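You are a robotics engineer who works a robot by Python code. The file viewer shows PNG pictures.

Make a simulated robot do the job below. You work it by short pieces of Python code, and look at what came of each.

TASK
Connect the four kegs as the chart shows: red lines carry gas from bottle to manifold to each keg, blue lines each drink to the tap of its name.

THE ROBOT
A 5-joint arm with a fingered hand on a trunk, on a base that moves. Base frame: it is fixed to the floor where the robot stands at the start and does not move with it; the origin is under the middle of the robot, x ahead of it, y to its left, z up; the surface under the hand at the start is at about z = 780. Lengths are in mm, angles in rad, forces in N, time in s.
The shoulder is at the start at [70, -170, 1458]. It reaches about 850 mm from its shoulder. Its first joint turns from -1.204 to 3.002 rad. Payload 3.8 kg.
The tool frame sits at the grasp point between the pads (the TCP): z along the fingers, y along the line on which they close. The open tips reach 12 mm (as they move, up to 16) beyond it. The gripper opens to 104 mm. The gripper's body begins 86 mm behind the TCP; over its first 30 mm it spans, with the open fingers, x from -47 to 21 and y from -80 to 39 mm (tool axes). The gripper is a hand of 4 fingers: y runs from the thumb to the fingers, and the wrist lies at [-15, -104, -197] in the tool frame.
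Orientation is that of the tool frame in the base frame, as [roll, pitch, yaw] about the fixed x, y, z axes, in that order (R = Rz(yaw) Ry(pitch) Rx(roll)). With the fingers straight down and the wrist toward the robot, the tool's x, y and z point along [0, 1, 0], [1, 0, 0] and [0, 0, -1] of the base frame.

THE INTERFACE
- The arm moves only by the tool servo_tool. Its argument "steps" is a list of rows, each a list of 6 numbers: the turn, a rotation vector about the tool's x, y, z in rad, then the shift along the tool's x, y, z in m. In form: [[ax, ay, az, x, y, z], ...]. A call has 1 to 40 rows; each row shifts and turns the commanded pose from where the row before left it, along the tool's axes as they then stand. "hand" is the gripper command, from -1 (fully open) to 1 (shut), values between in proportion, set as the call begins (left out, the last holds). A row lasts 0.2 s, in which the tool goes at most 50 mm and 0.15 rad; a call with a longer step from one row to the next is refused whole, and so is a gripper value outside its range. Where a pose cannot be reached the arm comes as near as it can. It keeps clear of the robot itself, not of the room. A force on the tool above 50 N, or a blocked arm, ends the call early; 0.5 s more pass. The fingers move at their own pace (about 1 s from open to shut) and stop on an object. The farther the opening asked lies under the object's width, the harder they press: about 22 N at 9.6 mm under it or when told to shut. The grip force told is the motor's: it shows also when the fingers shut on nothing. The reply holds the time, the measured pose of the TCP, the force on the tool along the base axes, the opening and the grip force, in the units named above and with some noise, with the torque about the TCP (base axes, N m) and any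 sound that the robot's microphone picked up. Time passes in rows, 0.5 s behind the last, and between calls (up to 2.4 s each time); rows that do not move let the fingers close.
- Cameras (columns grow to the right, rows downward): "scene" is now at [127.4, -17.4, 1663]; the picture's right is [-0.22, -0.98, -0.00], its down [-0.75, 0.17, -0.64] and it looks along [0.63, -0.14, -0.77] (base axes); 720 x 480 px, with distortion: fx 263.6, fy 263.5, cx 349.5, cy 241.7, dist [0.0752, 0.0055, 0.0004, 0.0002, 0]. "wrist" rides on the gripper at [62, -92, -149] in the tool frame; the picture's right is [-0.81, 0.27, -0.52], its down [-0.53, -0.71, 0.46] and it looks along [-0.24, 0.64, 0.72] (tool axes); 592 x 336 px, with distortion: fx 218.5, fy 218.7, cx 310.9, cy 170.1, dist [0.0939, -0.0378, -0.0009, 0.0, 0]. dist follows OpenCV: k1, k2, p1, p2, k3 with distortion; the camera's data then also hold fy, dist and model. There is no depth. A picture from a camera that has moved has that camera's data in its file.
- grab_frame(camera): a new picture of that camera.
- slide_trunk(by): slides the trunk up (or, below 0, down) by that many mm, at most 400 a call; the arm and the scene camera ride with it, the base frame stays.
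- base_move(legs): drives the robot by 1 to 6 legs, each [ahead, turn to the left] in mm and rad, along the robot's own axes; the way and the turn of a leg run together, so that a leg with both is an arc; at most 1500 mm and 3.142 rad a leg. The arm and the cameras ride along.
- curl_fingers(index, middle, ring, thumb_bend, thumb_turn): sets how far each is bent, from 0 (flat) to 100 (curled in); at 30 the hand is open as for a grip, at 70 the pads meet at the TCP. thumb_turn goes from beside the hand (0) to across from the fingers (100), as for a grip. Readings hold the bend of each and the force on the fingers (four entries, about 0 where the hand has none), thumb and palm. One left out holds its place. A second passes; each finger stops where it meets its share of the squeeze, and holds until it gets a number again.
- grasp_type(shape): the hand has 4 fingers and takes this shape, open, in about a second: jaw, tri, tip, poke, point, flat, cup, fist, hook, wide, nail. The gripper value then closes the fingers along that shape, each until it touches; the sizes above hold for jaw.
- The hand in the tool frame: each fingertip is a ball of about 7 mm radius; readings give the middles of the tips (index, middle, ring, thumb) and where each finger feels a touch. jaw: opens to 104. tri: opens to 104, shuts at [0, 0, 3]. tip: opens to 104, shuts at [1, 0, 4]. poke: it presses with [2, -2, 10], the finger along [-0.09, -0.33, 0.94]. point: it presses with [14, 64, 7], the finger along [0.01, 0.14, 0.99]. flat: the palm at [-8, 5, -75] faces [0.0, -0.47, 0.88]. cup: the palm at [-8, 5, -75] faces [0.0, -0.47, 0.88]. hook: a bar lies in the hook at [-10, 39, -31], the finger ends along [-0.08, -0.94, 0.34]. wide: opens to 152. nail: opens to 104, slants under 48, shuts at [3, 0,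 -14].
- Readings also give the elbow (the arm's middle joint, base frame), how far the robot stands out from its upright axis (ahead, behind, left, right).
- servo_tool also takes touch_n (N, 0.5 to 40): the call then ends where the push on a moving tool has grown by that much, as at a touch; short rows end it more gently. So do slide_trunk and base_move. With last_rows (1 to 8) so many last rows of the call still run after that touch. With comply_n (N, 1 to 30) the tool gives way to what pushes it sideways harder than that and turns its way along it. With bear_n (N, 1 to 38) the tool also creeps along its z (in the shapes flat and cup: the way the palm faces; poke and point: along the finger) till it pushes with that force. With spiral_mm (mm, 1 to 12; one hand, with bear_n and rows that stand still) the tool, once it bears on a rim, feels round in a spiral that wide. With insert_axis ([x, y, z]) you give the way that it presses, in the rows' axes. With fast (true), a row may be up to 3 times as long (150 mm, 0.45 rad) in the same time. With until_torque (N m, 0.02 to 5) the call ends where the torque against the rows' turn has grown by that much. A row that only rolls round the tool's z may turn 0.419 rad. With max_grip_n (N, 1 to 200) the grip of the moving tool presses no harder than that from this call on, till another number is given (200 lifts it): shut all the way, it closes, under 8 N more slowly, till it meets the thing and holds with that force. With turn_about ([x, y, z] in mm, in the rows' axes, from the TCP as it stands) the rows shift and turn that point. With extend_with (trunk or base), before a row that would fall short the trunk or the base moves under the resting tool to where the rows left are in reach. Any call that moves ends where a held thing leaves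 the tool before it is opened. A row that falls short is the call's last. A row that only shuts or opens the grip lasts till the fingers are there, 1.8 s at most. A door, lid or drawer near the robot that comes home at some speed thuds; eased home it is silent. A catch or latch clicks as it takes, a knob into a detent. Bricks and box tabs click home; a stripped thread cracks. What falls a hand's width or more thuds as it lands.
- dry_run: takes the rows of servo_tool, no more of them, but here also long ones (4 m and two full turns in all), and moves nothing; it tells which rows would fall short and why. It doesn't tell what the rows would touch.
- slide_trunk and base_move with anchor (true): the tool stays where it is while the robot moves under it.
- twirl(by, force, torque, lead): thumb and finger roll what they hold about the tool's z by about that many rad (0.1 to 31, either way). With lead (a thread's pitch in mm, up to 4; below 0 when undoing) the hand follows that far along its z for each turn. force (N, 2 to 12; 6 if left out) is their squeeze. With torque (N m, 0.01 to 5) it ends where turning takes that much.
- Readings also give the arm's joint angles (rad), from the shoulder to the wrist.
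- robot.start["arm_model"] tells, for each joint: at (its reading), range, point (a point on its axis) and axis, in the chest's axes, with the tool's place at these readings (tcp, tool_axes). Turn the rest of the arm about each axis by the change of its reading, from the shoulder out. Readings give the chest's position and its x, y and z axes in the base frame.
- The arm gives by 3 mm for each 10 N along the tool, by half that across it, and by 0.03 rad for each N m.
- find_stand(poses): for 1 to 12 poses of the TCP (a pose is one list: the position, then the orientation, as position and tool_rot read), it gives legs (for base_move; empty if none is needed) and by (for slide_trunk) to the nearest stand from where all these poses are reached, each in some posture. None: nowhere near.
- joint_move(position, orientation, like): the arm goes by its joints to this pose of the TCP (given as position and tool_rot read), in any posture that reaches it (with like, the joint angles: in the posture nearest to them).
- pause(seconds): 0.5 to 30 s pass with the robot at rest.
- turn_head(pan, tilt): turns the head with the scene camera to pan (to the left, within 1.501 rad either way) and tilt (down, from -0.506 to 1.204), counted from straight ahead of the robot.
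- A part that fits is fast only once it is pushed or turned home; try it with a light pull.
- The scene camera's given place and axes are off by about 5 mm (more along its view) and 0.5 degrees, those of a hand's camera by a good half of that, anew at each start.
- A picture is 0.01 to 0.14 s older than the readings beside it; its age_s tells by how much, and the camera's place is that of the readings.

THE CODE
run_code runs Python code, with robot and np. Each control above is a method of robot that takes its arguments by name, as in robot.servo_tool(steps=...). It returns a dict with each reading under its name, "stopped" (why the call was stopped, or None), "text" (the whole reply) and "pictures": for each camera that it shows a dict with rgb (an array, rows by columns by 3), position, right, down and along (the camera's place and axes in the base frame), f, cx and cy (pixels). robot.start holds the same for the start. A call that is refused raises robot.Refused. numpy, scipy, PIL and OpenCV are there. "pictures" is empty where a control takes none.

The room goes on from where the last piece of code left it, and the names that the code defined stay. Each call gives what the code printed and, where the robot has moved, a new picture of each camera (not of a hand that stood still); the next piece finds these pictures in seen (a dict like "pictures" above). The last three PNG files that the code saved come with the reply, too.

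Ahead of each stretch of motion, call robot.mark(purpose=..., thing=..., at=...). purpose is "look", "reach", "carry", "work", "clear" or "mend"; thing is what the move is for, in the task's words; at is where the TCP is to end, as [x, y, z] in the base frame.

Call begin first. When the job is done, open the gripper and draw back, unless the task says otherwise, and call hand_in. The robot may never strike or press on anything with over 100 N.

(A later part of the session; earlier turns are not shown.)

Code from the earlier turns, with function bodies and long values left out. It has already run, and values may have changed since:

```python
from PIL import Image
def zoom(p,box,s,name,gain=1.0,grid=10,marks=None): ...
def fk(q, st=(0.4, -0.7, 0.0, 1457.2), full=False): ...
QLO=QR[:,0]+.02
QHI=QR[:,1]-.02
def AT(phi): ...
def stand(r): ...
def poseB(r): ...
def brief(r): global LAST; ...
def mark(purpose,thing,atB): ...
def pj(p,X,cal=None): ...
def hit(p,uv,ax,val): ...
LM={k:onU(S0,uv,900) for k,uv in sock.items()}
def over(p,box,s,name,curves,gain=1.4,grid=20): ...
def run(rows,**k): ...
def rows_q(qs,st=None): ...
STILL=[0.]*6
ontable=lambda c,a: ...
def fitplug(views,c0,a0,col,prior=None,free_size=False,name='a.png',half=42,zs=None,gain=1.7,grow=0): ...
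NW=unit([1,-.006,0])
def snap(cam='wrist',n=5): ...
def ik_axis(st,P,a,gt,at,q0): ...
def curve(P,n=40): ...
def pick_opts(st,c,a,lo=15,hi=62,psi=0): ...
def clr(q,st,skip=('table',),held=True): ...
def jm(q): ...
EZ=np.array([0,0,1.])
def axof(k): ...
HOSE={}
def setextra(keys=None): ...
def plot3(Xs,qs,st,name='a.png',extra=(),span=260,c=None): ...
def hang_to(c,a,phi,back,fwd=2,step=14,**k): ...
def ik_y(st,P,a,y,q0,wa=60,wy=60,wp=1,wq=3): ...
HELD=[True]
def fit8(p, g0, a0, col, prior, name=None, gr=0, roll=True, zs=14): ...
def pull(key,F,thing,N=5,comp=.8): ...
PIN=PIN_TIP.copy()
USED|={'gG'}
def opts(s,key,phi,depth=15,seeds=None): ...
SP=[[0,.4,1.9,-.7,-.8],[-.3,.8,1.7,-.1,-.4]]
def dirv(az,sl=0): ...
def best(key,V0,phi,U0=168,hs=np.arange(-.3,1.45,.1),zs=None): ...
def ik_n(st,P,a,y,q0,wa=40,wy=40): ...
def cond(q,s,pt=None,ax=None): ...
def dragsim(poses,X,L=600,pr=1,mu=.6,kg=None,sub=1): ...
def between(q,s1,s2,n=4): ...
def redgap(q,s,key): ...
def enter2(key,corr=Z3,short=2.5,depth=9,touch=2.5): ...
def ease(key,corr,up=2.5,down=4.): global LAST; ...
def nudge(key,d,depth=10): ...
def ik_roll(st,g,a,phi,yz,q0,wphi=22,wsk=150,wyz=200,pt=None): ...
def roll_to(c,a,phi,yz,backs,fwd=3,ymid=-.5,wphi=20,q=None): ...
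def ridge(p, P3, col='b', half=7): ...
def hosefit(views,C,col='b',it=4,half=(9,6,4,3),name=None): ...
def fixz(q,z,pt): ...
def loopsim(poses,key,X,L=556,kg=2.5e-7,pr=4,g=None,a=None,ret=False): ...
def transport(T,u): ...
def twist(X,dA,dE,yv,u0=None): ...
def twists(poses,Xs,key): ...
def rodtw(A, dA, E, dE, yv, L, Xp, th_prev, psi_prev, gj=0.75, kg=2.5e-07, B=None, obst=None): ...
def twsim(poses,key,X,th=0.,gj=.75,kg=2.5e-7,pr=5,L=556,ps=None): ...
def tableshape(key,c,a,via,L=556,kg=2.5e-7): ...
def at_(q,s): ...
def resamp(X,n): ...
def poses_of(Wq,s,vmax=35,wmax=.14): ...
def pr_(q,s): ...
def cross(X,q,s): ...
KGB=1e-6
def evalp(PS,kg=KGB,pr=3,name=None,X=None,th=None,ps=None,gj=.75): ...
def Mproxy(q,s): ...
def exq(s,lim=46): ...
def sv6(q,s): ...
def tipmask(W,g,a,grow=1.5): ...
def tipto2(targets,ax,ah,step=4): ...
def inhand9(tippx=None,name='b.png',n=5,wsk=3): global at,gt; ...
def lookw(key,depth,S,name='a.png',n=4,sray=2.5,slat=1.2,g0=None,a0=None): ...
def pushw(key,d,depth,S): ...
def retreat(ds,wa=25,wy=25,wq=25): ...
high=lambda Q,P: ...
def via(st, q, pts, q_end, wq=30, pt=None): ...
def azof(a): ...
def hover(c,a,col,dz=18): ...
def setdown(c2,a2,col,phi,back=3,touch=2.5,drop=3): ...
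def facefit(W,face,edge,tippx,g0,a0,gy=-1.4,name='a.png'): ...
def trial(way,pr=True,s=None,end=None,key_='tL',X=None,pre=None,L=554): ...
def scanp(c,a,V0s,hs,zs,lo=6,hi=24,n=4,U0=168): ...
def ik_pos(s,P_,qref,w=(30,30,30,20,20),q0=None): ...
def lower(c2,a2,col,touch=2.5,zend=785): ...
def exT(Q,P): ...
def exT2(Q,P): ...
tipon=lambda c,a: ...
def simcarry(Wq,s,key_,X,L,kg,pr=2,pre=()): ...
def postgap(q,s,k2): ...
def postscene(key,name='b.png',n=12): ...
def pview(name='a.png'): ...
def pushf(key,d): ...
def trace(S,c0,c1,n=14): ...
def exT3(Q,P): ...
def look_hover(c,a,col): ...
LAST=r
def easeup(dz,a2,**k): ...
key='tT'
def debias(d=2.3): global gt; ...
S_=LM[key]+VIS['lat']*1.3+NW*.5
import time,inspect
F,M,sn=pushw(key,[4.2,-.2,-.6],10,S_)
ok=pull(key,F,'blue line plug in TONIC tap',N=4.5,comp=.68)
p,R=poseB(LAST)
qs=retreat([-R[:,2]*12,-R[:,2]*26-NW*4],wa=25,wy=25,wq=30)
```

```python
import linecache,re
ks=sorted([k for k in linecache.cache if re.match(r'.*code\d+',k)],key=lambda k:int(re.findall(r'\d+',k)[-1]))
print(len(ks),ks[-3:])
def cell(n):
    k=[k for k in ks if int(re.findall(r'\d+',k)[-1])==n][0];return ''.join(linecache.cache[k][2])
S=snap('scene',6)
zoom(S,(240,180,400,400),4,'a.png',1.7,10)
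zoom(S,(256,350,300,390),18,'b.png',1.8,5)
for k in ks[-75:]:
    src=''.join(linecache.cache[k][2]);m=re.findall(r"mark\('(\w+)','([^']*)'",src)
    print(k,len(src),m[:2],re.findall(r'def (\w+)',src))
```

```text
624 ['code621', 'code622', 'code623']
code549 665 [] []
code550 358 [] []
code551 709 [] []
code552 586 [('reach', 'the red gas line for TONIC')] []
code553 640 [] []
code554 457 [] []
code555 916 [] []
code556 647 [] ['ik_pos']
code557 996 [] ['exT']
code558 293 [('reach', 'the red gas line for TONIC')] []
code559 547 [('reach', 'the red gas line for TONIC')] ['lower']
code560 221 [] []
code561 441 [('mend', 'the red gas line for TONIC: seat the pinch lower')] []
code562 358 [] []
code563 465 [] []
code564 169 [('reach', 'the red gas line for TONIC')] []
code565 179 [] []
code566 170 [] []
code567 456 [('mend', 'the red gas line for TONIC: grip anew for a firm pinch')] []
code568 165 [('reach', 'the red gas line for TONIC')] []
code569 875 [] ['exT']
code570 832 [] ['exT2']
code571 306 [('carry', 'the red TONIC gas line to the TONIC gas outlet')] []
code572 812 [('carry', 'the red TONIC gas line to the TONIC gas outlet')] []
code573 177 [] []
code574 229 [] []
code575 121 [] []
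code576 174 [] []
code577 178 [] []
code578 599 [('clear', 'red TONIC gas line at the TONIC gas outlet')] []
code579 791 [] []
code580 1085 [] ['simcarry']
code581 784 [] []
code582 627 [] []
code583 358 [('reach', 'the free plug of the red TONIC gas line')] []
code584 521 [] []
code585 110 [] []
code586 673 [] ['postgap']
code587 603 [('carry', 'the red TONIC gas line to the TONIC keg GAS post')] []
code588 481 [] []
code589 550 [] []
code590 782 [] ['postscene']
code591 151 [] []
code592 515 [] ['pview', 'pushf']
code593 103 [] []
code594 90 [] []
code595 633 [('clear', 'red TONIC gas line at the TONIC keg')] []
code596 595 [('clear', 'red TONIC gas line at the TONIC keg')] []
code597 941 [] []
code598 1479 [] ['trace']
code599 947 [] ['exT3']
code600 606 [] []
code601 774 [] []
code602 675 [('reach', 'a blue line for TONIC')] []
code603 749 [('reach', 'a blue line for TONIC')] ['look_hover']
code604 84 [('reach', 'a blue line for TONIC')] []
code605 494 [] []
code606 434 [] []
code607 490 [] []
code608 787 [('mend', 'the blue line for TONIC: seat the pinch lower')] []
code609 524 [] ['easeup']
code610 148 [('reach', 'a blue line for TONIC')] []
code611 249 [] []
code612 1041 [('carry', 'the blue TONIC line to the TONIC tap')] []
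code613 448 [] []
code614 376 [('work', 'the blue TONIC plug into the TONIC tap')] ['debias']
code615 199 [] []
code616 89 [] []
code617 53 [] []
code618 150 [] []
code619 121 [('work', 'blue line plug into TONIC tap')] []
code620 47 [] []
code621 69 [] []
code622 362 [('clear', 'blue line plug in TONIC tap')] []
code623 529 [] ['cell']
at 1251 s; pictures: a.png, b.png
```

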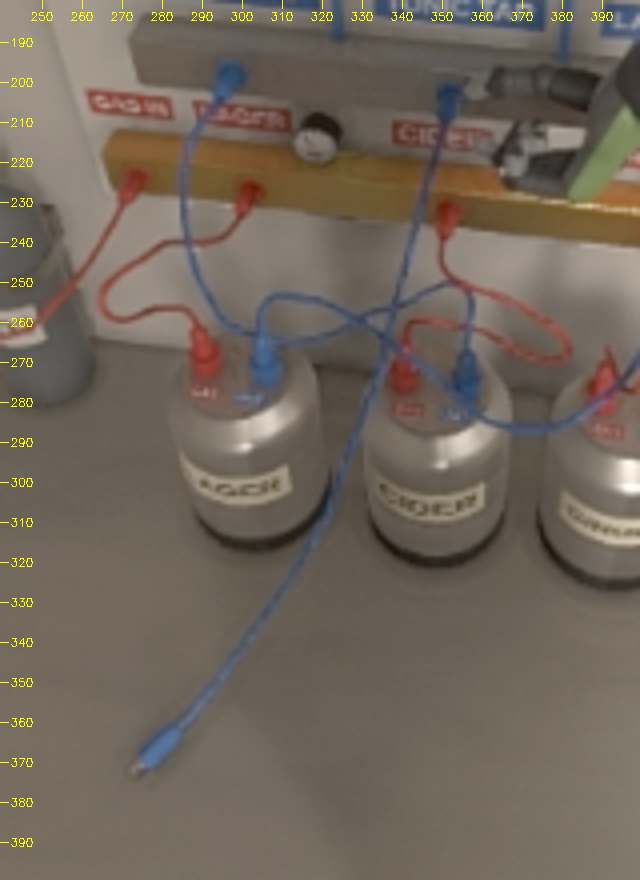

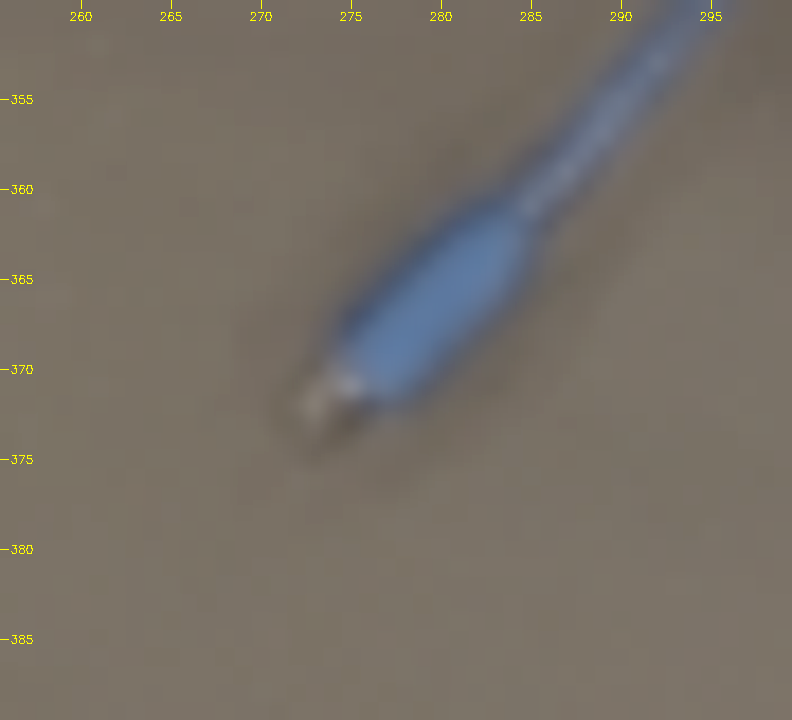

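```python
c0=hit(S,[279.5,366.3],2,792);t0=hit(S,[273,372.5],2,783);print(c0,t0,azof(t0-c0))
for sl in (5,12,20,28):
    pr=lambda c_,a_:[(min(c_[2]+27*a_[2]-3*np.sqrt(1-a_[2]**2),c_[2]+15*a_[2]-8*np.sqrt(1-a_[2]**2))-780)*2,(np.degrees(np.arcsin(-a_[2]))-sl)*1.]
    cc,aa=fitplug([S],c0,dirv(145,sl),'b',pr,half=16,name='a.png' if sl==12 else None,grow=0);print(sl,cc.round(1),azof(aa),np.degrees(np.arcsin(-aa[2])).round(1),round(fitplug.cost,2))
    if sl==12: cT,aT=cc,aa
A=LM['tT']-axof('tT')*33;print(np.linalg.norm(A-(cT-aT*19)))
ims=[]
for sl in (5,15,25):
    a_=dirv(azof(aT),sl);c_=hit(S,pj(S,cT),2,max(788,783+27*np.sin(np.radians(sl))))
    X=tableshape('tT',c_,a_,[[790,-150,1120],[730,-110,950],[660,-60,840]],L=554,kg=KGB);print(sl,X[[4,8,12,16,18,19,20]].round().tolist())
    ims.append(over(S,(260,190,370,385),4,None,[X],1.7,10))
Image.fromarray(np.hstack(ims)).save('b.png')
```

```text
[569.767  15.189 792.   ] [552.3    31.825 783.   ] 136.4
5 [570.1  15.8 789.3] 146.4 5.0 1.04
12 [569.7  15.2 791. ] 143.3 12.0 0.79
20 [569.3  14.6 792.6] 140.0 20.0 0.68
28 [569.2  13.3 795.3] 136.7 28.0 0.97
535.2274193690224
5 [[818.0, -151.0, 1122.0], [779.0, -128.0, 1021.0], [734.0, -98.0, 925.0], [674.0, -58.0, 841.0], [637.0, -32.0, 810.0], [616.0, -17.0, 799.0], [594.0, -1.0, 794.0]]
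15 [[817.0, -153.0, 1123.0], [779.0, -130.0, 1022.0], [733.0, -100.0, 925.0], [672.0, -57.0, 844.0], [633.0, -30.0, 815.0], [613.0, -16.0, 804.0], [591.0, 0.0, 795.0]]
25 [[816.0, -154.0, 1124.0], [779.0, -133.0, 1022.0], [733.0, -102.0, 926.0], [668.0, -57.0, 849.0], [628.0, -29.0, 822.0], [608.0, -14.0, 811.0], [587.0, 1.0, 800.0]]
at 1251 s; pictures: a.png, b.png
```

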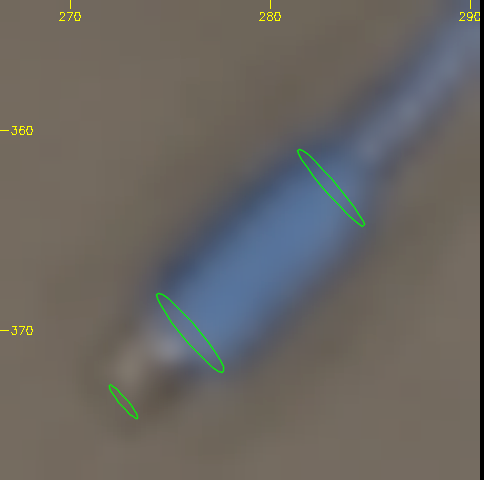

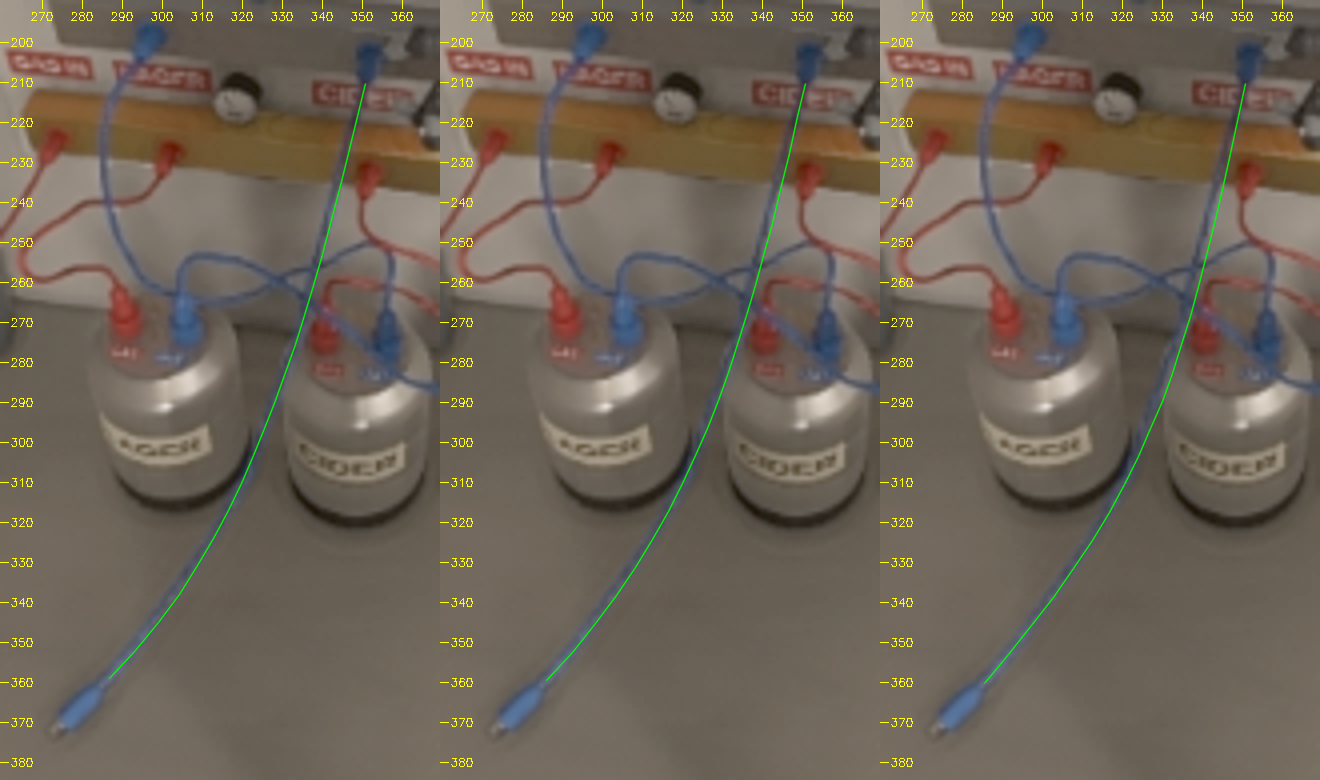

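```python
cT,aT=np.array([569.5,14.8,792.]),dirv(141,17)
XB2=tableshape('tT',cT,aT,[[790,-150,1120],[730,-110,950],[660,-60,840]],L=554,kg=KGB)
setextra(['R5','R2','R1','R3','B4','B3','R4'])
st=stand(LAST);print(st)
for h in (.6,.7,st[2],1.0,1.15,1.3,1.45):
    for z in (1260,1330,1400,1472):
        s=(st[0],st[1],h,z)
        for ph,q in pick_opts(s,cT,aT,6,50):
            if jm(q)>.06: print(round(h,2),z,round(ph),q.round(2),round(jm(q),2),clr(q,s)[:2],round(cond(q,s)),round(sv6(q,s)))
print('post')
for ph in (15,22,30):
  for h in (.2,.35,.5,.65,st[2]):
    for z in (1260,1330,1400,1472):
        s=(st[0],st[1],h,z)
        for q in opts(s,'kTo',ph,seeds=SP+[[-.43,1.03,1.43,.46,-.44]]):
            if jm(q)>.08: print(ph,round(h,2),z,q.round(2),round(jm(q),2),clr(q,s)[:2],redgap(q,s,'kTo'),fk(q,s)[1][:,1].round(2),round(cond(q,s)))
```

```text
400 20 [-0.    0.04  1.43 -0.77  0.17] 0.42 (65, 'self') 1 125
1.0 1472 20 [ 0.09  0.03  1.05 -0.48  0.16] 0.41 (64, 'self') 0 101
1.15 1260 17 [-0.09  0.23  2.   -1.29  0.37] 0.49 (91, 'self') 18 112
1.15 1330 18 [-0.13  0.23  1.78 -1.01  0.42] 0.61 (90, 'self') 24 116
1.15 1400 20 [-0.1   0.18  1.5  -0.76  0.38] 0.56 (84, 'self') 22 120
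1.15 1472 20 [-0.    0.15  1.14 -0.49  0.35] 0.53 (79, 'self') 19 105
1.3 1260 13 [-0.21  0.42  2.06 -1.31  0.6 ] 0.43 (114, 'self') 33 101
1.3 1330 17 [-0.24  0.37  1.84 -1.02  0.62] 0.65 (109, 'self') 40 109
1.3 1400 19 [-0.21  0.33  1.56 -0.74  0.62] 0.71 (103, 'self') 43 114
1.3 1472 21 [-0.11  0.26  1.2  -0.48  0.55] 0.64 (94, 'self') 38 105
1.45 1260 10 [-0.35  0.61  2.11 -1.33  0.86] 0.38 (128, 'kegL') 44 86
1.45 1330 16 [-0.39  0.56  1.88 -0.98  0.93] 0.61 (118, 'kegL') 57 97
1.45 1400 21 [-0.35  0.46  1.6  -0.7   0.88] 0.79 (116, 'kegL') 60 108
1.45 1472 23 [-0.23  0.38  1.23 -0.39  0.83] 0.76 (109, 'kegL') 55 99
post
15 0.2 1260 [ 0.11  0.42  2.03 -0.8  -0.99] 0.47 (0, 'x6') (np.float64(-9.2), 19) [0.57 0.82 0.  ] 67
15 0.2 1330 [ 0.02  0.38  1.86 -0.54 -1.02] 0.63 (2, 'x6') (np.float64(-7.7), 19) [0.53 0.85 0.  ] 71
15 0.2 1400 [ 0.    0.33  1.65 -0.3  -1.08] 0.71 (2, 'x6') (np.float64(-6.9), 19) [ 0.51  0.86 -0.  ] 73
15 0.2 1472 [ 0.03  0.27  1.37 -0.05 -1.14] 0.65 (3, 'x6') (np.float64(-6.7), 19) [0.51 0.86 0.  ] 70
15 0.35 1260 [-0.37  1.32  1.72  0.34 -0.23] 0.76 (21, 'kegT') (np.float64(23.4), 19) [-0.18  0.98 -0.  ] 39
15 0.35 1330 [-0.25  0.87  1.85 -0.21 -0.55] 0.65 (10, 'kegT') (np.float64(4.6), 19) [0.26 0.97 0.  ] 30
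15 0.35 1400 [-0.19  0.66  1.66 -0.11 -0.75] 0.83 (8, 'kegT') (np.float64(1.8), 19) [0.32 0.95 0.  ] 56
15 0.35 1472 [-0.12  0.5   1.39  0.07 -0.9 ] 0.88 (7, 'kegT') (np.float64(0.1), 19) [ 0.35  0.94 -0.  ] 63
15 0.5 1260 [-0.45  1.42  1.24  1.13 -0.27] 0.68 (26, 'kegT') (np.float64(39.1), 20) [-0.61  0.8  -0.  ] 116
15 0.5 1330 [-0.47  1.25  1.34  0.84 -0.37] 0.66 (26, 'kegT') (np.float64(32.9), 20) [-0.41  0.91  0.  ] 90
15 0.5 1400 [-0.41  1.    1.39  0.53 -0.5 ] 0.72 (20, 'kegT') (np.float64(21.9), 19) [-0.14  0.99  0.  ] 65
15 0.5 1472 [-0.29  0.75  1.28  0.4  -0.68] 0.84 (14, 'kegT') (np.float64(12.2), 19) [0.08 1.   0.  ] 58
15 0.65 1260 [-0.98  1.98  2.15 -1.64  1.18] 0.15 (-5, 'x6') (np.float64(-10.4), 18) [0.83 0.56 0.  ] 44
15 0.65 1260 [-0.51  1.41  0.9   1.55 -0.34] 0.43 (27, 'kegT') (np.float64(45.0), 20) [-0.77  0.64  0.  ] 114
15 0.65 1330 [-0.53  1.27  0.98  1.32 -0.41] 0.61 (26, 'kegT') (np.float64(40.2), 20) [-0.64  0.77  0.  ] 111
15 0.65 1400 [-0.49  1.09  1.03  1.06 -0.48] 0.64 (26, 'kegT') (np.float64(33.9), 20) [-0.44  0.9   0.  ] 87
15 0.65 1472 [-0.39  0.88  1.    0.85 -0.59] 0.65 (22, 'kegT') (np.float64(24.7), 19) [-0.21  0.98 -0.  ] 65
15 0.86 1330 [-0.56  1.21  0.52  1.76 -0.47] 0.17 (27, 'kegT') (np.float64(44.4), 20) [-0.76  0.65  0.  ] 89
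15 0.86 1400 [-0.51  1.06  0.55  1.55 -0.52] 0.2 (26, 'kegT') (np.float64(39.4), 20) [-0.61  0.79  0.  ] 78
15 0.86 1472 [-0.4   0.9   0.5   1.36 -0.58] 0.15 (26, 'kegT') (np.float64(33.0), 20) [-0.41  0.91  0.  ] 58
22 0.2 1260 [ 0.18  0.38  2.04 -0.98 -0.94] 0.46 (0, 'x6') (np.float64(-11.4), 18) [0.63 0.78 0.  ] 70
22 0.2 1330 [ 0.08  0.36  1.89 -0.73 -0.95] 0.6 (1, 'x6') (np.float64(-9.5), 18) [0.59 0.81 0.  ] 71
22 0.2 1400 [ 0.03  0.32  1.7  -0.48 -1.  ] 0.7 (2, 'x6') (np.float64(-8.9), 19) [0.56 0.83 0.  ] 74
22 0.2 1472 [ 0.05  0.27  1.44 -0.23 -1.05] 0.65 (3, 'x6') (np.float64(-8.6), 19) [ 0.55  0.84 -0.  ] 73
22 0.35 1260 [-0.04  0.8   2.11 -0.92 -0.48] 0.38 (2, 'x6') (np.float64(-9.2), 19) [ 0.58  0.82 -0.  ] 27
22 0.35 1260 [-0.35  1.31  1.97 -0.24 -0.08] 0.52 (15, 'kegT') (np.float64(6.6), 19) [0.17 0.99 0.  ] 21
22 0.35 1260 [-0.4   1.42  1.78  0.22 -0.07] 0.71 (21, 'kegT') (np.float64(18.4), 19) [-0.11  0.99  0.  ] 21
22 0.35 1330 [-0.16  0.77  1.94 -0.58 -0.53] 0.55 (6, 'x6') (np.float64(-5.7), 19) [ 0.46  0.89 -0.  ] 31
22 0.35 1400 [-0.16  0.64  1.74 -0.35 -0.67] 0.76 (8, 'x6') (np.float64(-4.4), 19) [0.43 0.9  0.  ] 50
22 0.35 1472 [-0.11  0.51  1.48 -0.13 -0.8 ] 0.89 (8, 'x6') (np.float64(-4.3), 19) [0.43 0.9  0.  ] 62
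22 0.5 1260 [-0.51  1.51  1.26  1.11 -0.18] 0.63 (29, 'kegT') (np.float64(36.0), 20) [-0.61  0.79  0.  ] 112
22 0.5 1330 [-0.52  1.34  1.38  0.79 -0.25] 0.61 (27, 'kegT') (np.float64(30.0), 20) [-0.41  0.91  0.  ] 83
22 0.5 1400 [-0.46  1.07  1.48  0.38 -0.36] 0.67 (21, 'kegT') (np.float64(17.4), 19) [-0.09  1.   -0.  ] 51
22 0.5 1472 [-0.32  0.78  1.4   0.19 -0.56] 0.81 (15, 'kegT') (np.float64(6.7), 19) [ 0.17  0.99 -0.  ] 50
22 0.65 1260 [-0.78  1.79  2.17 -1.52  0.99] 0.33 (-6, 'x6') (np.float64(-9.0), 18) [ 0.84  0.55 -0.  ] 26
22 0.65 1260 [-0.58  1.49  0.92  1.54 -0.27] 0.45 (29, 'kegT') (np.float64(41.7), 20) [-0.79  0.62  0.  ] 116
22 0.65 1330 [-0.59  1.35  1.01  1.28 -0.32] 0.54 (30, 'kegT') (np.float64(37.1), 20) [-0.65  0.76  0.  ] 118
22 0.65 1400 [-0.56  1.17  1.1   0.99 -0.37] 0.57 (28, 'kegT') (np.float64(31.0), 20) [-0.45  0.9   0.  ] 89
22 0.65 1472 [-0.46  0.95  1.11  0.71 -0.47] 0.67 (23, 'kegT') (np.float64(21.3), 19) [-0.18  0.98 -0.  ] 64
22 0.86 1330 [-0.88  1.54  2.   -1.62  1.08] 0.25 (-15, 'x6') (np.float64(-12.6), 16) [0.92 0.39 0.  ] 16
22 0.86 1330 [-0.65  1.27  0.58  1.71 -0.41] 0.23 (29, 'kegT') (np.float64(41.5), 20) [-0.78  0.63 -0.  ] 99
22 0.86 1400 [-0.6   1.13  0.64  1.47 -0.43] 0.29 (29, 'kegT') (np.float64(36.6), 20) [-0.63  0.77 -0.  ] 89
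22 0.86 1472 [-0.5   0.96  0.64  1.25 -0.48] 0.29 (27, 'kegT') (np.float64(30.6), 20) [-0.43  0.9   0.  ] 68
30 0.2 1260 [ 0.26  0.35  2.03 -1.17 -0.86] 0.47 (1, 'x6') (np.float64(-13.3), 18) [0.69 0.72 0.  ] 73
30 0.2 1330 [ 0.15  0.34  1.9  -0.92 -0.87] 0.59 (2, 'x6') (np.float64(-12.7), 18) [0.66 0.75 0.  ] 72
30 0.2 1400 [ 0.09  0.31  1.73 -0.68 -0.9 ] 0.69 (2, 'x6') (np.float64(-11.7), 18) [0.63 0.78 0.  ] 74
30 0.2 1472 [ 0.08  0.27  1.49 -0.42 -0.94] 0.65 (3, 'x6') (np.float64(-10.8), 18) [ 0.61  0.79 -0.  ] 75
30 0.35 1260 [ 0.11  0.67  2.1  -1.2  -0.5 ] 0.39 (1, 'x6') (np.float64(-13.3), 18) [0.72 0.7  0.  ] 45
30 0.35 1330 [-0.03  0.66  1.97 -0.89 -0.5 ] 0.52 (2, 'x6') (np.float64(-11.7), 18) [0.63 0.77 0.  ] 40
30 0.35 1400 [-0.09  0.59  1.79 -0.61 -0.58] 0.7 (4, 'x6') (np.float64(-8.8), 18) [0.57 0.82 0.  ] 48
30 0.35 1472 [-0.08  0.5   1.55 -0.36 -0.69] 0.88 (5, 'x6') (np.float64(-7.1), 18) [0.53 0.85 0.  ] 59
30 0.5 1260 [-0.2   1.14  2.16 -1.2   0.09] 0.33 (1, 'x6') (np.float64(-13.2), 18) [ 0.73  0.68 -0.  ] 1
30 0.5 1260 [-0.32  1.3   2.16 -1.1   0.25] 0.33 (1, 'x6') (np.float64(-13.1), 18) [0.68 0.73 0.  ] 10
30 0.5 1260 [-0.57  1.61  1.26  1.1  -0.07] 0.57 (31, 'kegT') (np.float64(32.1), 20) [-0.62  0.78  0.  ] 107
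30 0.5 1330 [-0.58  1.44  1.41  0.73 -0.1 ] 0.56 (29, 'kegT') (np.float64(26.4), 20) [-0.4   0.92  0.  ] 75
30 0.5 1400 [-0.49  1.14  1.6   0.15 -0.18] 0.64 (20, 'kegT') (np.float64(9.7), 19) [0.04 1.   0.  ] 24
30 0.5 1472 [-0.32  0.79  1.52 -0.09 -0.41] 0.82 (14, 'x6') (np.float64(-0.7), 19) [0.32 0.95 0.  ] 35
30 0.65 1260 [-0.27  1.25  2.13 -1.58  0.41] 0.36 (-13, 'x6') (np.float64(-13.2), 16) [0.91 0.42 0.  ] 14
30 0.65 1260 [-0.66  1.58  0.93  1.53 -0.2 ] 0.46 (31, 'kegT') (np.float64(37.8), 20) [-0.8   0.59  0.  ] 114
30 0.65 1330 [-0.67  1.44  1.04  1.24 -0.22] 0.47 (31, 'kegT') (np.float64(33.3), 20) [-0.66  0.75  0.  ] 120
30 0.65 1400 [-0.63  1.26  1.16  0.91 -0.24] 0.5 (29, 'kegT') (np.float64(27.4), 20) [-0.44  0.9   0.  ] 87
30 0.65 1472 [-0.53  1.02  1.23  0.55 -0.3 ] 0.61 (24, 'kegT') (np.float64(16.1), 19) [-0.12  0.99 -0.  ] 55
30 0.86 1330 [-0.28  1.13  1.81 -1.86  0.67] 0.13 (-27, 'x6') (np.float64(-0.3), 14) [ 1.   -0.04  0.  ] 12
30 0.86 1330 [-0.74  1.35  0.63  1.67 -0.34] 0.28 (31, 'kegT') (np.float64(37.6), 20) [-0.8  0.6  0. ] 110
30 0.86 1400 [-0.69  1.21  0.72  1.4  -0.34] 0.37 (31, 'kegT') (np.float64(32.9), 20) [-0.65  0.76  0.  ] 100
30 0.86 1472 [-0.6   1.03  0.76  1.14 -0.35] 0.41 (29, 'kegT') (np.float64(27.3), 20) [-0.43  0.9  -0.  ] 75
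at 1251 s; pictures: none, as the robot has not moved
```

```python
for h in (.4,.5,.6,.7,st[2],1.0):
    for z in (1260,1330,1400,1472):
        s=(st[0],st[1],h,z)
        for ph,q in pick_opts(s,cT,aT,6,50):
            if jm(q)>.06: print(round(h,2),z,round(ph),q.round(2),round(jm(q),2),clr(q,s)[:2],round(cond(q,s)),round(sv6(q,s)))
print(QLO,QHI)
```

```text
0.6 1400 24 [ 0.17 -0.27  1.14 -0.73 -0.26] 0.11 (-6, 'self') 40 113
0.6 1472 22 [ 0.33 -0.25  0.63 -0.36 -0.25] 0.13 (17, 'self') 39 54
0.7 1260 26 [ 0.11 -0.24  1.73 -1.25 -0.13] 0.15 (-4, 'self') 24 127
0.7 1330 24 [ 0.1  -0.23  1.52 -1.01 -0.18] 0.15 (-3, 'self') 30 131
0.7 1400 23 [ 0.14 -0.19  1.22 -0.75 -0.15] 0.19 (7, 'self') 31 123
0.7 1472 21 [ 0.26 -0.18  0.77 -0.41 -0.17] 0.2 (23, 'self') 34 72
0.86 1260 23 [ 0.06 -0.08  1.84 -1.26  0.02] 0.3 (31, 'self') 12 125
0.86 1330 22 [ 0.04 -0.11  1.63 -1.02 -0.04] 0.27 (27, 'self') 18 128
0.86 1400 21 [ 0.07 -0.09  1.34 -0.77 -0.02] 0.29 (35, 'self') 18 128
0.86 1472 21 [ 0.17 -0.07  0.94 -0.46 -0.01] 0.31 (41, 'self') 18 91
1.0 1260 20 [-0.    0.06  1.93 -1.27  0.18] 0.44 (67, 'self') 1 121
1.0 1330 20 [-0.03  0.05  1.71 -1.02  0.17] 0.43 (66, 'self') 1 124
1.0 1400 20 [-0.    0.04  1.43 -0.77  0.17] 0.42 (65, 'self') 1 125
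1.0 1472 20 [ 0.09  0.03  1.05 -0.48  0.16] 0.41 (64, 'self') 0 101
[-1.132 -0.381  0.055 -1.987 -2.982] [2.947 2.546 2.493 1.987 2.982]
at 1251 s; pictures: none, as the robot has not moved
```

```python
st=stand(LAST);key='kTo'
gt,at=PIN+AT(21)*3,AT(21)
sP=(st[0],st[1],st[2],1400.);sH=(st[0],st[1],st[2],st[3])
ph,qP=pick_opts(sP,cT-aT*2.5,aT,6,30)[0];print(ph,qP.round(2))
X0=resamp(XB2,24)
def plan(way,s,qs0,qg,pr=2,key_='tT',pre=(),X=None,wa=50,wy=25):
    Wq=[qs0]
    for P_,a_,y_ in way: Wq.append(ik_y(s,P_,a_,y_,Wq[-1],wa=wa,wy=wy,wq=3))
    Wq.append(qg);return (Wq,)+simcarry(Wq,s,key_,X0 if X is None else X,554,KGB,pr=pr,pre=pre)
qg,e=ik_axis(sH,LM[key]+EZ*41,-EZ,gt,at,[-.5,.96,.64,1.25,-.48]);print(qg.round(2),e)
t0=time.time()
A=plan([((565,-80,880),(-.85,.25,-.45),(.25,.95,0)),((570,-200,890),(-.85,0,-.52),(0,1,0)),((610,-340,915),(-.75,-.25,-.6),(-.3,.95,0)),((690,-460,1000),(-.5,-.25,-.8),(-.45,.9,0)),((775,-505,1052),(-.1,-.05,-1),(-.45,.9,0))],sH,qP,qg,pre=between(qP,sP,sH,3))
print(time.time()-t0)
plot3(A[2][::2]+[A[2][-1]],[qg],sH,span=330,c=(720,-250,1020),extra=[curve(HOSE[k],45) for k in ('R1','R2','R3','B4','B3','R4')])
```

```text
21.067175398804487 [ 0.07 -0.08  1.35 -0.77 -0.02]
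len 554
[-0.53  1.02  0.64  1.35 -0.47] 2.8371460380666033e-13
0 [ 0.07 -0.08  1.35 -0.77 -0.02] [573.  12. 816.] [-0.74  0.61 -0.29] [ 0.64  0.77 -0.  ] [7. 2. 3.] (27, 20) (37, 'self') 128
2 [ 0.07 -0.08  1.35 -0.77 -0.02] [573.  12. 864.] [-0.74  0.61 -0.29] [ 0.64  0.77 -0.  ] [24. -1.  8.] (32, 20) (37, 'self') 128
4 [ 0.02 -0.07  1.47 -0.88 -0.21] [570. -18. 873.] [-0.79  0.46 -0.4 ] [ 0.51  0.86 -0.05] [33. -6. 15.] (34, 20) (39, 'self') 131
6 [-0.07 -0.04  1.6  -0.99 -0.37] [566. -66. 878.] [-0.82  0.29 -0.49] [ 0.4   0.91 -0.12] [39. -7. 20.] (35, 20) (40, 'self') 129
8 [-0.16  0.01  1.72 -1.07 -0.48] [ 565. -116.  884.] [-0.82  0.16 -0.55] [ 0.32  0.93 -0.2 ] [44. -3. 19.] (35, 20) (55, 'self') 126
10 [-0.24  0.08  1.81 -1.12 -0.54] [ 568. -166.  888.] [-0.8   0.05 -0.6 ] [ 0.26  0.92 -0.28] [46.  4. 14.] (34, 20) (70, 'self') 123
12 [-0.33  0.16  1.87 -1.13 -0.56] [ 572. -217.  890.] [-0.78 -0.03 -0.63] [ 0.24  0.91 -0.34] [46. 12.  6.] (33, 20) (80, 'self') 119
14 [-0.44  0.26  1.93 -1.04 -0.54] [ 585. -265.  895.] [-0.72 -0.09 -0.69] [ 0.21  0.91 -0.35] [ 47.  18. -10.] (32, 20) (95, 'self') 111
16 [-0.57  0.41  1.97 -0.91 -0.51] [ 601. -311.  907.] [-0.64 -0.17 -0.75] [ 0.16  0.92 -0.35] [ 48.  23. -26.] (31, 20) (114, 'self') 100
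18 [-0.68  0.56  2.   -0.87 -0.46] [ 613. -358.  919.] [-0.6  -0.27 -0.75] [ 0.11  0.9  -0.41] [ 43.  32. -30.] (27, 20) (119, 'kegG') 89
20 [-0.78  0.72  2.02 -0.87 -0.36] [ 626. -405.  933.] [-0.58 -0.36 -0.73] [ 0.08  0.87 -0.49] [ 23.  46. -40.] (19, 20) (112, 'kegG') 77
22 [-0.9   0.93  2.05 -0.87 -0.19] [ 644. -446.  955.] [-0.57 -0.43 -0.7 ] [ 0.07  0.82 -0.56] [ 20.  49. -38.] (19, 20) (110, 'kegG') 60
24 [-1.04  1.24  2.07 -0.88  0.16] [ 671. -468.  984.] [-0.58 -0.43 -0.7 ] [ 0.11  0.8  -0.58] [ 13.  56. -41.] (16, 20) (93, 'kegT') 38
26 [-1.07  1.42  2.07 -0.92  0.51] [ 702. -458. 1005.] [-0.59 -0.29 -0.75] [ 0.26  0.81 -0.52] [  7.  63. -55.] (14, 20) (58, 'x6') 25
28 [-1.07  1.49  2.04 -1.03  0.71] [ 730. -471. 1022.] [-0.55 -0.19 -0.81] [ 0.45  0.76 -0.48] [  7.  64. -67.] (14, 20) (25, 'x6') 13
30 [-1.07  1.53  2.01 -1.15  0.87] [ 758. -489. 1041.] [-0.46 -0.11 -0.88] [ 0.62  0.68 -0.4 ] [ -7.  67. -59.] (8, 20) (-2, 'x6') 4
32 [-1.07  1.55  1.92 -1.2   0.94] [ 791. -518. 1056.] [-0.37 -0.09 -0.92] [ 0.72  0.6  -0.35] [-23.  66. -38.] (2, 20) (-12, 'x6') 11
34 [-1.04  1.54  1.77 -1.09  0.92] [ 834. -543. 1061.] [-0.33 -0.1  -0.94] [ 0.74  0.58 -0.33] [-32.  65. -24.] (0, 20) (-28, 'x6') 10
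36 [-0.97  1.51  1.58 -0.85  0.84] [ 880. -561. 1058.] [-0.35 -0.09 -0.93] [ 0.71  0.63 -0.33] [-41.  65. -16.] (-2, 20) (-27, 'x6') 8
38 [-0.88  1.45  1.37 -0.47  0.67] [ 916. -573. 1047.] [-0.41 -0.1  -0.91] [ 0.58  0.74 -0.34] [-68.  52.   2.] (-2, 17) (-24, 'gasbar') 34
40 [-0.81  1.38  1.21 -0.15  0.49] [ 927. -575. 1035.] [-0.44 -0.13 -0.89] [ 0.41  0.85 -0.33] [-68.  56.  -3.] (0, 17) (-28, 'gasbar') 60
42 [-0.75  1.32  1.08  0.14  0.32] [ 924. -570. 1024.] [-0.44 -0.16 -0.88] [ 0.23  0.93 -0.29] [-56.  59. -13.] (0, 20) (-19, 'gasbar') 76
44 [-0.7   1.26  0.97  0.41  0.16] [ 913. -561. 1017.] [-0.4  -0.18 -0.9 ] [ 0.06  0.97 -0.22] [-28.  72. -34.] (1, 20) (-6, 'gasbar') 81
46 [-0.65  1.2   0.88  0.66 -0.01] [ 896. -548. 1015.] [-0.33 -0.18 -0.93] [-0.11  0.98 -0.15] [  5.  66. -55.] (12, 20) (-1, 'x6') 87
48 [-0.61  1.14  0.79  0.9  -0.16] [ 874. -534. 1016.] [-0.23 -0.15 -0.96] [-0.27  0.96 -0.09] [ 13.  65. -55.] (14, 20) (5, 'x6') 93
50 [-0.57  1.08  0.71  1.13 -0.32] [ 848. -520. 1022.] [-0.12 -0.09 -0.99] [-0.4   0.91 -0.04] [ 15.  65. -40.] (14, 20) (17, 'x6') 99
52 [-0.53  1.02  0.64  1.35 -0.47] [ 820. -507. 1031.] [ 0.  0. -1.] [-0.52  0.86 -0.  ] [ 12.  66. -10.] (10, 20) (32, 'x6') 101
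My [7, 16, 24, 29, 33, 36, 39, 41, 44, 45, 46, 46, 46, 46, 47, 47, 48, 47, 43, 38, 23, 23, 20, 18, 13, 9, 7, 12, 7, 1, -7, -16, -23, -28, -32, -36, -41, -60, -68, -72, -68, -62, -56, -43, -28, -13, 5, 10, 13, 15, 15, 14, 12]
5.3024725914001465
at 1251 s; pictures: a.png
```

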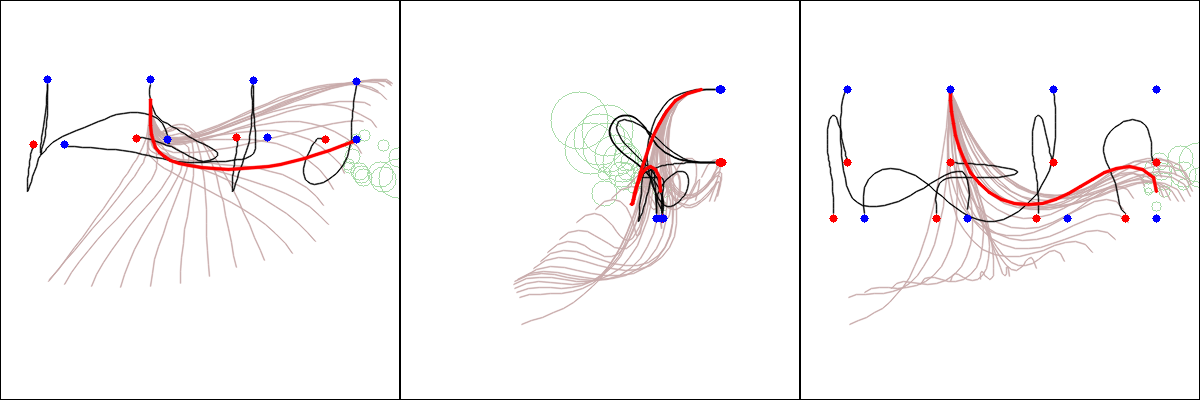

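```python
def plan(way,s,qs0,qg,pr=2,key_='tT',pre=(),X=None,wa=50,wy=25,wq=6):
    Wq=[qs0]
    for P_,a_,y_,f in way: Wq.append(ik_y(s,P_,a_,y_,np.array(qs0)*(1-f)+np.array(qg)*f,wa=wa,wy=wy,wq=wq))
    Wq.append(qg);return (Wq,)+simcarry(Wq,s,key_,X0 if X is None else X,554,KGB,pr=pr,pre=pre)
A=plan([((555,-80,875),(-.85,.25,-.45),(.25,.95,0),.1),((555,-200,880),(-.8,0,-.6),(0,1,0),.25),((600,-350,900),(-.5,-.25,-.8),(-.3,.95,0),.5),((680,-475,985),(-.2,-.2,-.95),(-.45,.9,0),.85),((770,-512,1048),(-.0,-.05,-1),(-.45,.9,0),1)],sH,qP,qg,pre=between(qP,sP,sH,3),wq=25)
plot3(A[2][::2]+[A[2][-1]],[qg],sH,span=330,c=(720,-250,1020),extra=[curve(HOSE[k],45) for k in ('R1','R2','R3','B4','B3','R4')])
```

```text
0 [ 0.07 -0.08  1.35 -0.77 -0.02] [573.  12. 816.] [-0.74  0.61 -0.29] [ 0.64  0.77 -0.  ] [7. 2. 3.] (27, 20) (37, 'self') 128
2 [ 0.07 -0.08  1.35 -0.77 -0.02] [573.  12. 864.] [-0.74  0.61 -0.29] [ 0.64  0.77 -0.  ] [24. -1.  8.] (32, 20) (37, 'self') 128
4 [-0.03 -0.07  1.51 -0.85 -0.21] [565. -26. 873.] [-0.79  0.47 -0.41] [ 0.52  0.86 -0.02] [32. -6. 11.] (34, 20) (32, 'self') 127
6 [-0.15 -0.04  1.64 -0.86 -0.36] [557. -75. 874.] [-0.79  0.34 -0.51] [ 0.42  0.91 -0.04] [37. -6.  8.] (35, 20) (38, 'self') 122
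8 [-0.28  0.01  1.74 -0.81 -0.44] [ 552. -124.  873.] [-0.76  0.26 -0.59] [ 0.36  0.93 -0.05] [41. -4. -1.] (35, 20) (54, 'self') 116
10 [-0.42  0.08  1.82 -0.68 -0.5 ] [ 554. -173.  877.] [-0.7   0.19 -0.68] [ 0.29  0.96 -0.02] [ 45.  -2. -15.] (35, 20) (70, 'self') 108
12 [-0.54  0.18  1.83 -0.52 -0.51] [ 558. -222.  875.] [-0.65  0.13 -0.75] [ 0.22  0.98 -0.01] [ 47.   2. -31.] (34, 20) (83, 'self') 103
14 [-0.65  0.29  1.8  -0.34 -0.5 ] [ 566. -271.  872.] [-0.59  0.07 -0.8 ] [ 0.13  0.99 -0.01] [ 46.   6. -45.] (33, 20) (99, 'self') 99
16 [-0.75  0.44  1.74 -0.1  -0.49] [ 578. -318.  878.] [-0.52  0.   -0.85] [-0.01  1.    0.01] [ 47.  10. -58.] (31, 20) (112, 'table') 94
18 [-0.82  0.6   1.66  0.18 -0.48] [ 597. -349.  894.] [-0.44 -0.04 -0.9 ] [-0.18  0.98  0.05] [ 50.   8. -73.] (31, 20) (128, 'table') 90
20 [-0.85  0.72  1.56  0.45 -0.48] [ 619. -364.  917.] [-0.36 -0.03 -0.93] [-0.34  0.93  0.1 ] [ 54.   2. -92.] (33, 20) (136, 'kegG') 90
22 [-0.87  0.85  1.4   0.75 -0.49] [ 643. -397.  940.] [-0.3  -0.04 -0.95] [-0.5   0.86  0.12] [ 50.  26. -75.] (27, 20) (111, 'kegT') 97
24 [-0.88  0.94  1.23  1.   -0.5 ] [ 664. -435.  962.] [-0.25 -0.05 -0.97] [-0.6   0.79  0.12] [ 55.  27. -78.] (29, 20) (87, 'kegT') 105
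26 [-0.88  1.    1.06  1.2  -0.51] [ 682. -476.  984.] [-0.22 -0.06 -0.97] [-0.65  0.75  0.1 ] [ 54.  31. -71.] (29, 20) (85, 'kegT') 111
28 [-0.83  1.04  0.89  1.37 -0.52] [ 713. -503. 1009.] [-0.15 -0.05 -0.99] [-0.68  0.73  0.07] [ 50.  40. -57.] (26, 20) (82, 'kegT') 114
30 [-0.73  1.06  0.74  1.48 -0.53] [ 752. -513. 1037.] [-0.06 -0.01 -1.  ] [-0.68  0.73  0.03] [ 40.  54. -33.] (21, 20) (70, 'x6') 114
32 [-0.59  1.04  0.65  1.44 -0.5 ] [ 798. -510. 1042.] [ 0.  0. -1.] [-0.6  0.8  0. ] [ 20.  64. -11.] (14, 20) (39, 'x6') 108
33 [-0.53  1.02  0.64  1.35 -0.47] [ 820. -507. 1031.] [ 0.  0. -1.] [-0.52  0.86  0.  ] [ 12.  66. -10.] (10, 20) (32, 'x6') 101
My [7, 16, 24, 29, 32, 35, 37, 39, 41, 43, 45, 46, 47, 47, 46, 46, 47, 48, 50, 52, 54, 54, 50, 55, 55, 54, 54, 53, 50, 46, 40, 31, 20, 12]
at 1251 s; pictures: a.png
```

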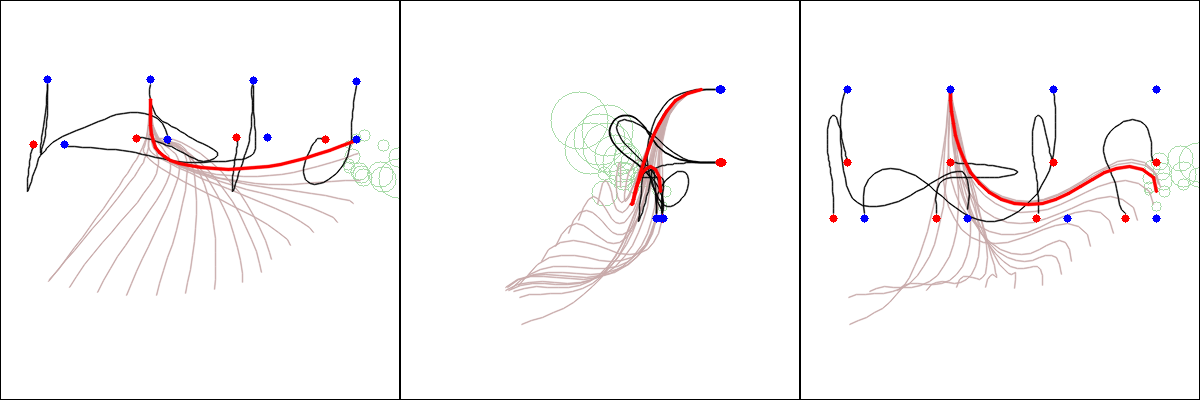

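```python
A=plan([((535,-70,835),(-.8,.25,-.55),(.3,.95,0),.1),((515,-200,838),(-.78,-.05,-.62),(0,1,0),.22),((548,-345,842),(-.62,-.35,-.7),(-.2,.93,-.3),.4),((625,-475,868),(-.4,-.4,-.82),(-.3,.9,-.3),.6),((700,-560,945),(-.2,-.35,-.92),(-.3,.9,-.3),.8),((770,-560,1035),(-.05,-.2,-1),(-.4,.9,-.2),1)],sH,qP,qg,pre=between(qP,sP,sH,3),wq=15)
plot3(A[2][::2]+[A[2][-1]],[qg],sH,span=330,c=(720,-280,1020),extra=[curve(HOSE[k],45) for k in ('R1','R2','R3','B4','B3','R4')])
```

```text
0 [ 0.07 -0.08  1.35 -0.77 -0.02] [573.  12. 816.] [-0.74  0.61 -0.29] [ 0.64  0.77 -0.  ] [7. 2. 3.] (27, 20) (37, 'self') 128
2 [ 0.07 -0.08  1.35 -0.77 -0.02] [573.  12. 864.] [-0.74  0.61 -0.29] [ 0.64  0.77 -0.  ] [24. -1.  8.] (32, 20) (37, 'self') 128
4 [-0.01 -0.08  1.39 -0.73 -0.22] [562. -15. 851.] [-0.78  0.47 -0.41] [0.51 0.86 0.01] [27. -3.  3.] (32, 20) (31, 'self') 124
6 [-0.12 -0.08  1.46 -0.69 -0.42] [544. -54. 838.] [-0.8   0.32 -0.51] [ 0.38  0.92 -0.01] [28. -1. -5.] (32, 20) (23, 'self') 120
8 [-0.24 -0.07  1.56 -0.69 -0.54] [ 527. -100.  834.] [-0.79  0.21 -0.58] [ 0.29  0.95 -0.05] [ 29.   2. -11.] (31, 20) (28, 'self') 117
10 [-0.36 -0.02  1.68 -0.69 -0.63] [ 523. -150.  841.] [-0.75  0.11 -0.65] [ 0.23  0.97 -0.09] [ 34.   4. -13.] (31, 20) (45, 'self') 113
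12 [-0.45  0.03  1.73 -0.69 -0.67] [ 516. -198.  837.] [-0.74  0.02 -0.67] [ 0.17  0.97 -0.16] [ 31.  11. -18.] (29, 20) (59, 'self') 111
14 [-0.53  0.09  1.74 -0.66 -0.7 ] [ 513. -247.  829.] [-0.72 -0.07 -0.69] [ 0.12  0.96 -0.23] [ 26.  15. -18.] (27, 20) (60, 'table') 109
16 [-0.61  0.19  1.75 -0.59 -0.73] [ 523. -296.  829.] [-0.67 -0.17 -0.73] [ 0.06  0.96 -0.28] [ 25.  18. -18.] (26, 20) (57, 'table') 107
18 [-0.69  0.31  1.76 -0.47 -0.74] [ 544. -340.  839.] [-0.58 -0.26 -0.77] [-0.02  0.95 -0.31] [ 28.  22. -22.] (25, 20) (63, 'table') 103
20 [-0.78  0.45  1.72 -0.29 -0.72] [ 570. -381.  850.] [-0.48 -0.32 -0.82] [-0.1   0.95 -0.31] [ 29.  26. -27.] (25, 20) (73, 'table') 98
22 [-0.85  0.59  1.62 -0.07 -0.64] [ 589. -426.  853.] [-0.43 -0.33 -0.84] [-0.17  0.94 -0.29] [ 28.  28. -29.] (24, 20) (76, 'table') 93
24 [-0.89  0.71  1.48  0.19 -0.57] [ 614. -467.  862.] [-0.39 -0.33 -0.86] [-0.25  0.94 -0.25] [ 28.  30. -32.] (25, 20) (86, 'table') 87
26 [-0.91  0.83  1.32  0.47 -0.55] [ 650. -494.  883.] [-0.31 -0.32 -0.89] [-0.36  0.91 -0.2 ] [ 32.  33. -39.] (25, 20) (105, 'kegT') 84
28 [-0.91  0.91  1.15  0.73 -0.55] [ 677. -526.  908.] [-0.25 -0.31 -0.92] [-0.45  0.87 -0.17] [ 35.  36. -41.] (25, 20) (82, 'kegT') 88
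30 [-0.91  0.98  0.98  0.98 -0.54] [ 698. -557.  940.] [-0.2  -0.3  -0.93] [-0.53  0.84 -0.15] [ 39.  39. -41.] (27, 20) (81, 'kegT') 96
32 [-0.89  1.04  0.83  1.2  -0.54] [ 723. -573.  979.] [-0.15 -0.26 -0.95] [-0.59  0.8  -0.12] [ 42.  43. -41.] (27, 20) (91, 'kegT') 105
34 [-0.82  1.08  0.7   1.39 -0.54] [ 752. -570. 1019.] [-0.09 -0.19 -0.98] [-0.63  0.77 -0.1 ] [ 43.  49. -39.] (25, 20) (98, 'kegT') 113
36 [-0.69  1.08  0.64  1.42 -0.52] [ 787. -545. 1036.] [-0.03 -0.11 -0.99] [-0.6   0.79 -0.07] [ 32.  59. -28.] (19, 20) (60, 'x6') 111
38 [-0.53  1.02  0.64  1.35 -0.47] [ 820. -507. 1031.] [ 0.  0. -1.] [-0.52  0.86  0.  ] [ 12.  66. -10.] (10, 20) (32, 'x6') 101
My [7, 16, 24, 25, 27, 28, 28, 27, 29, 32, 34, 34, 31, 28, 26, 25, 25, 26, 28, 29, 29, 29, 28, 28, 28, 30, 32, 34, 35, 37, 39, 41, 42, 43, 43, 40, 32, 23, 12]
at 1251 s; pictures: a.png
```

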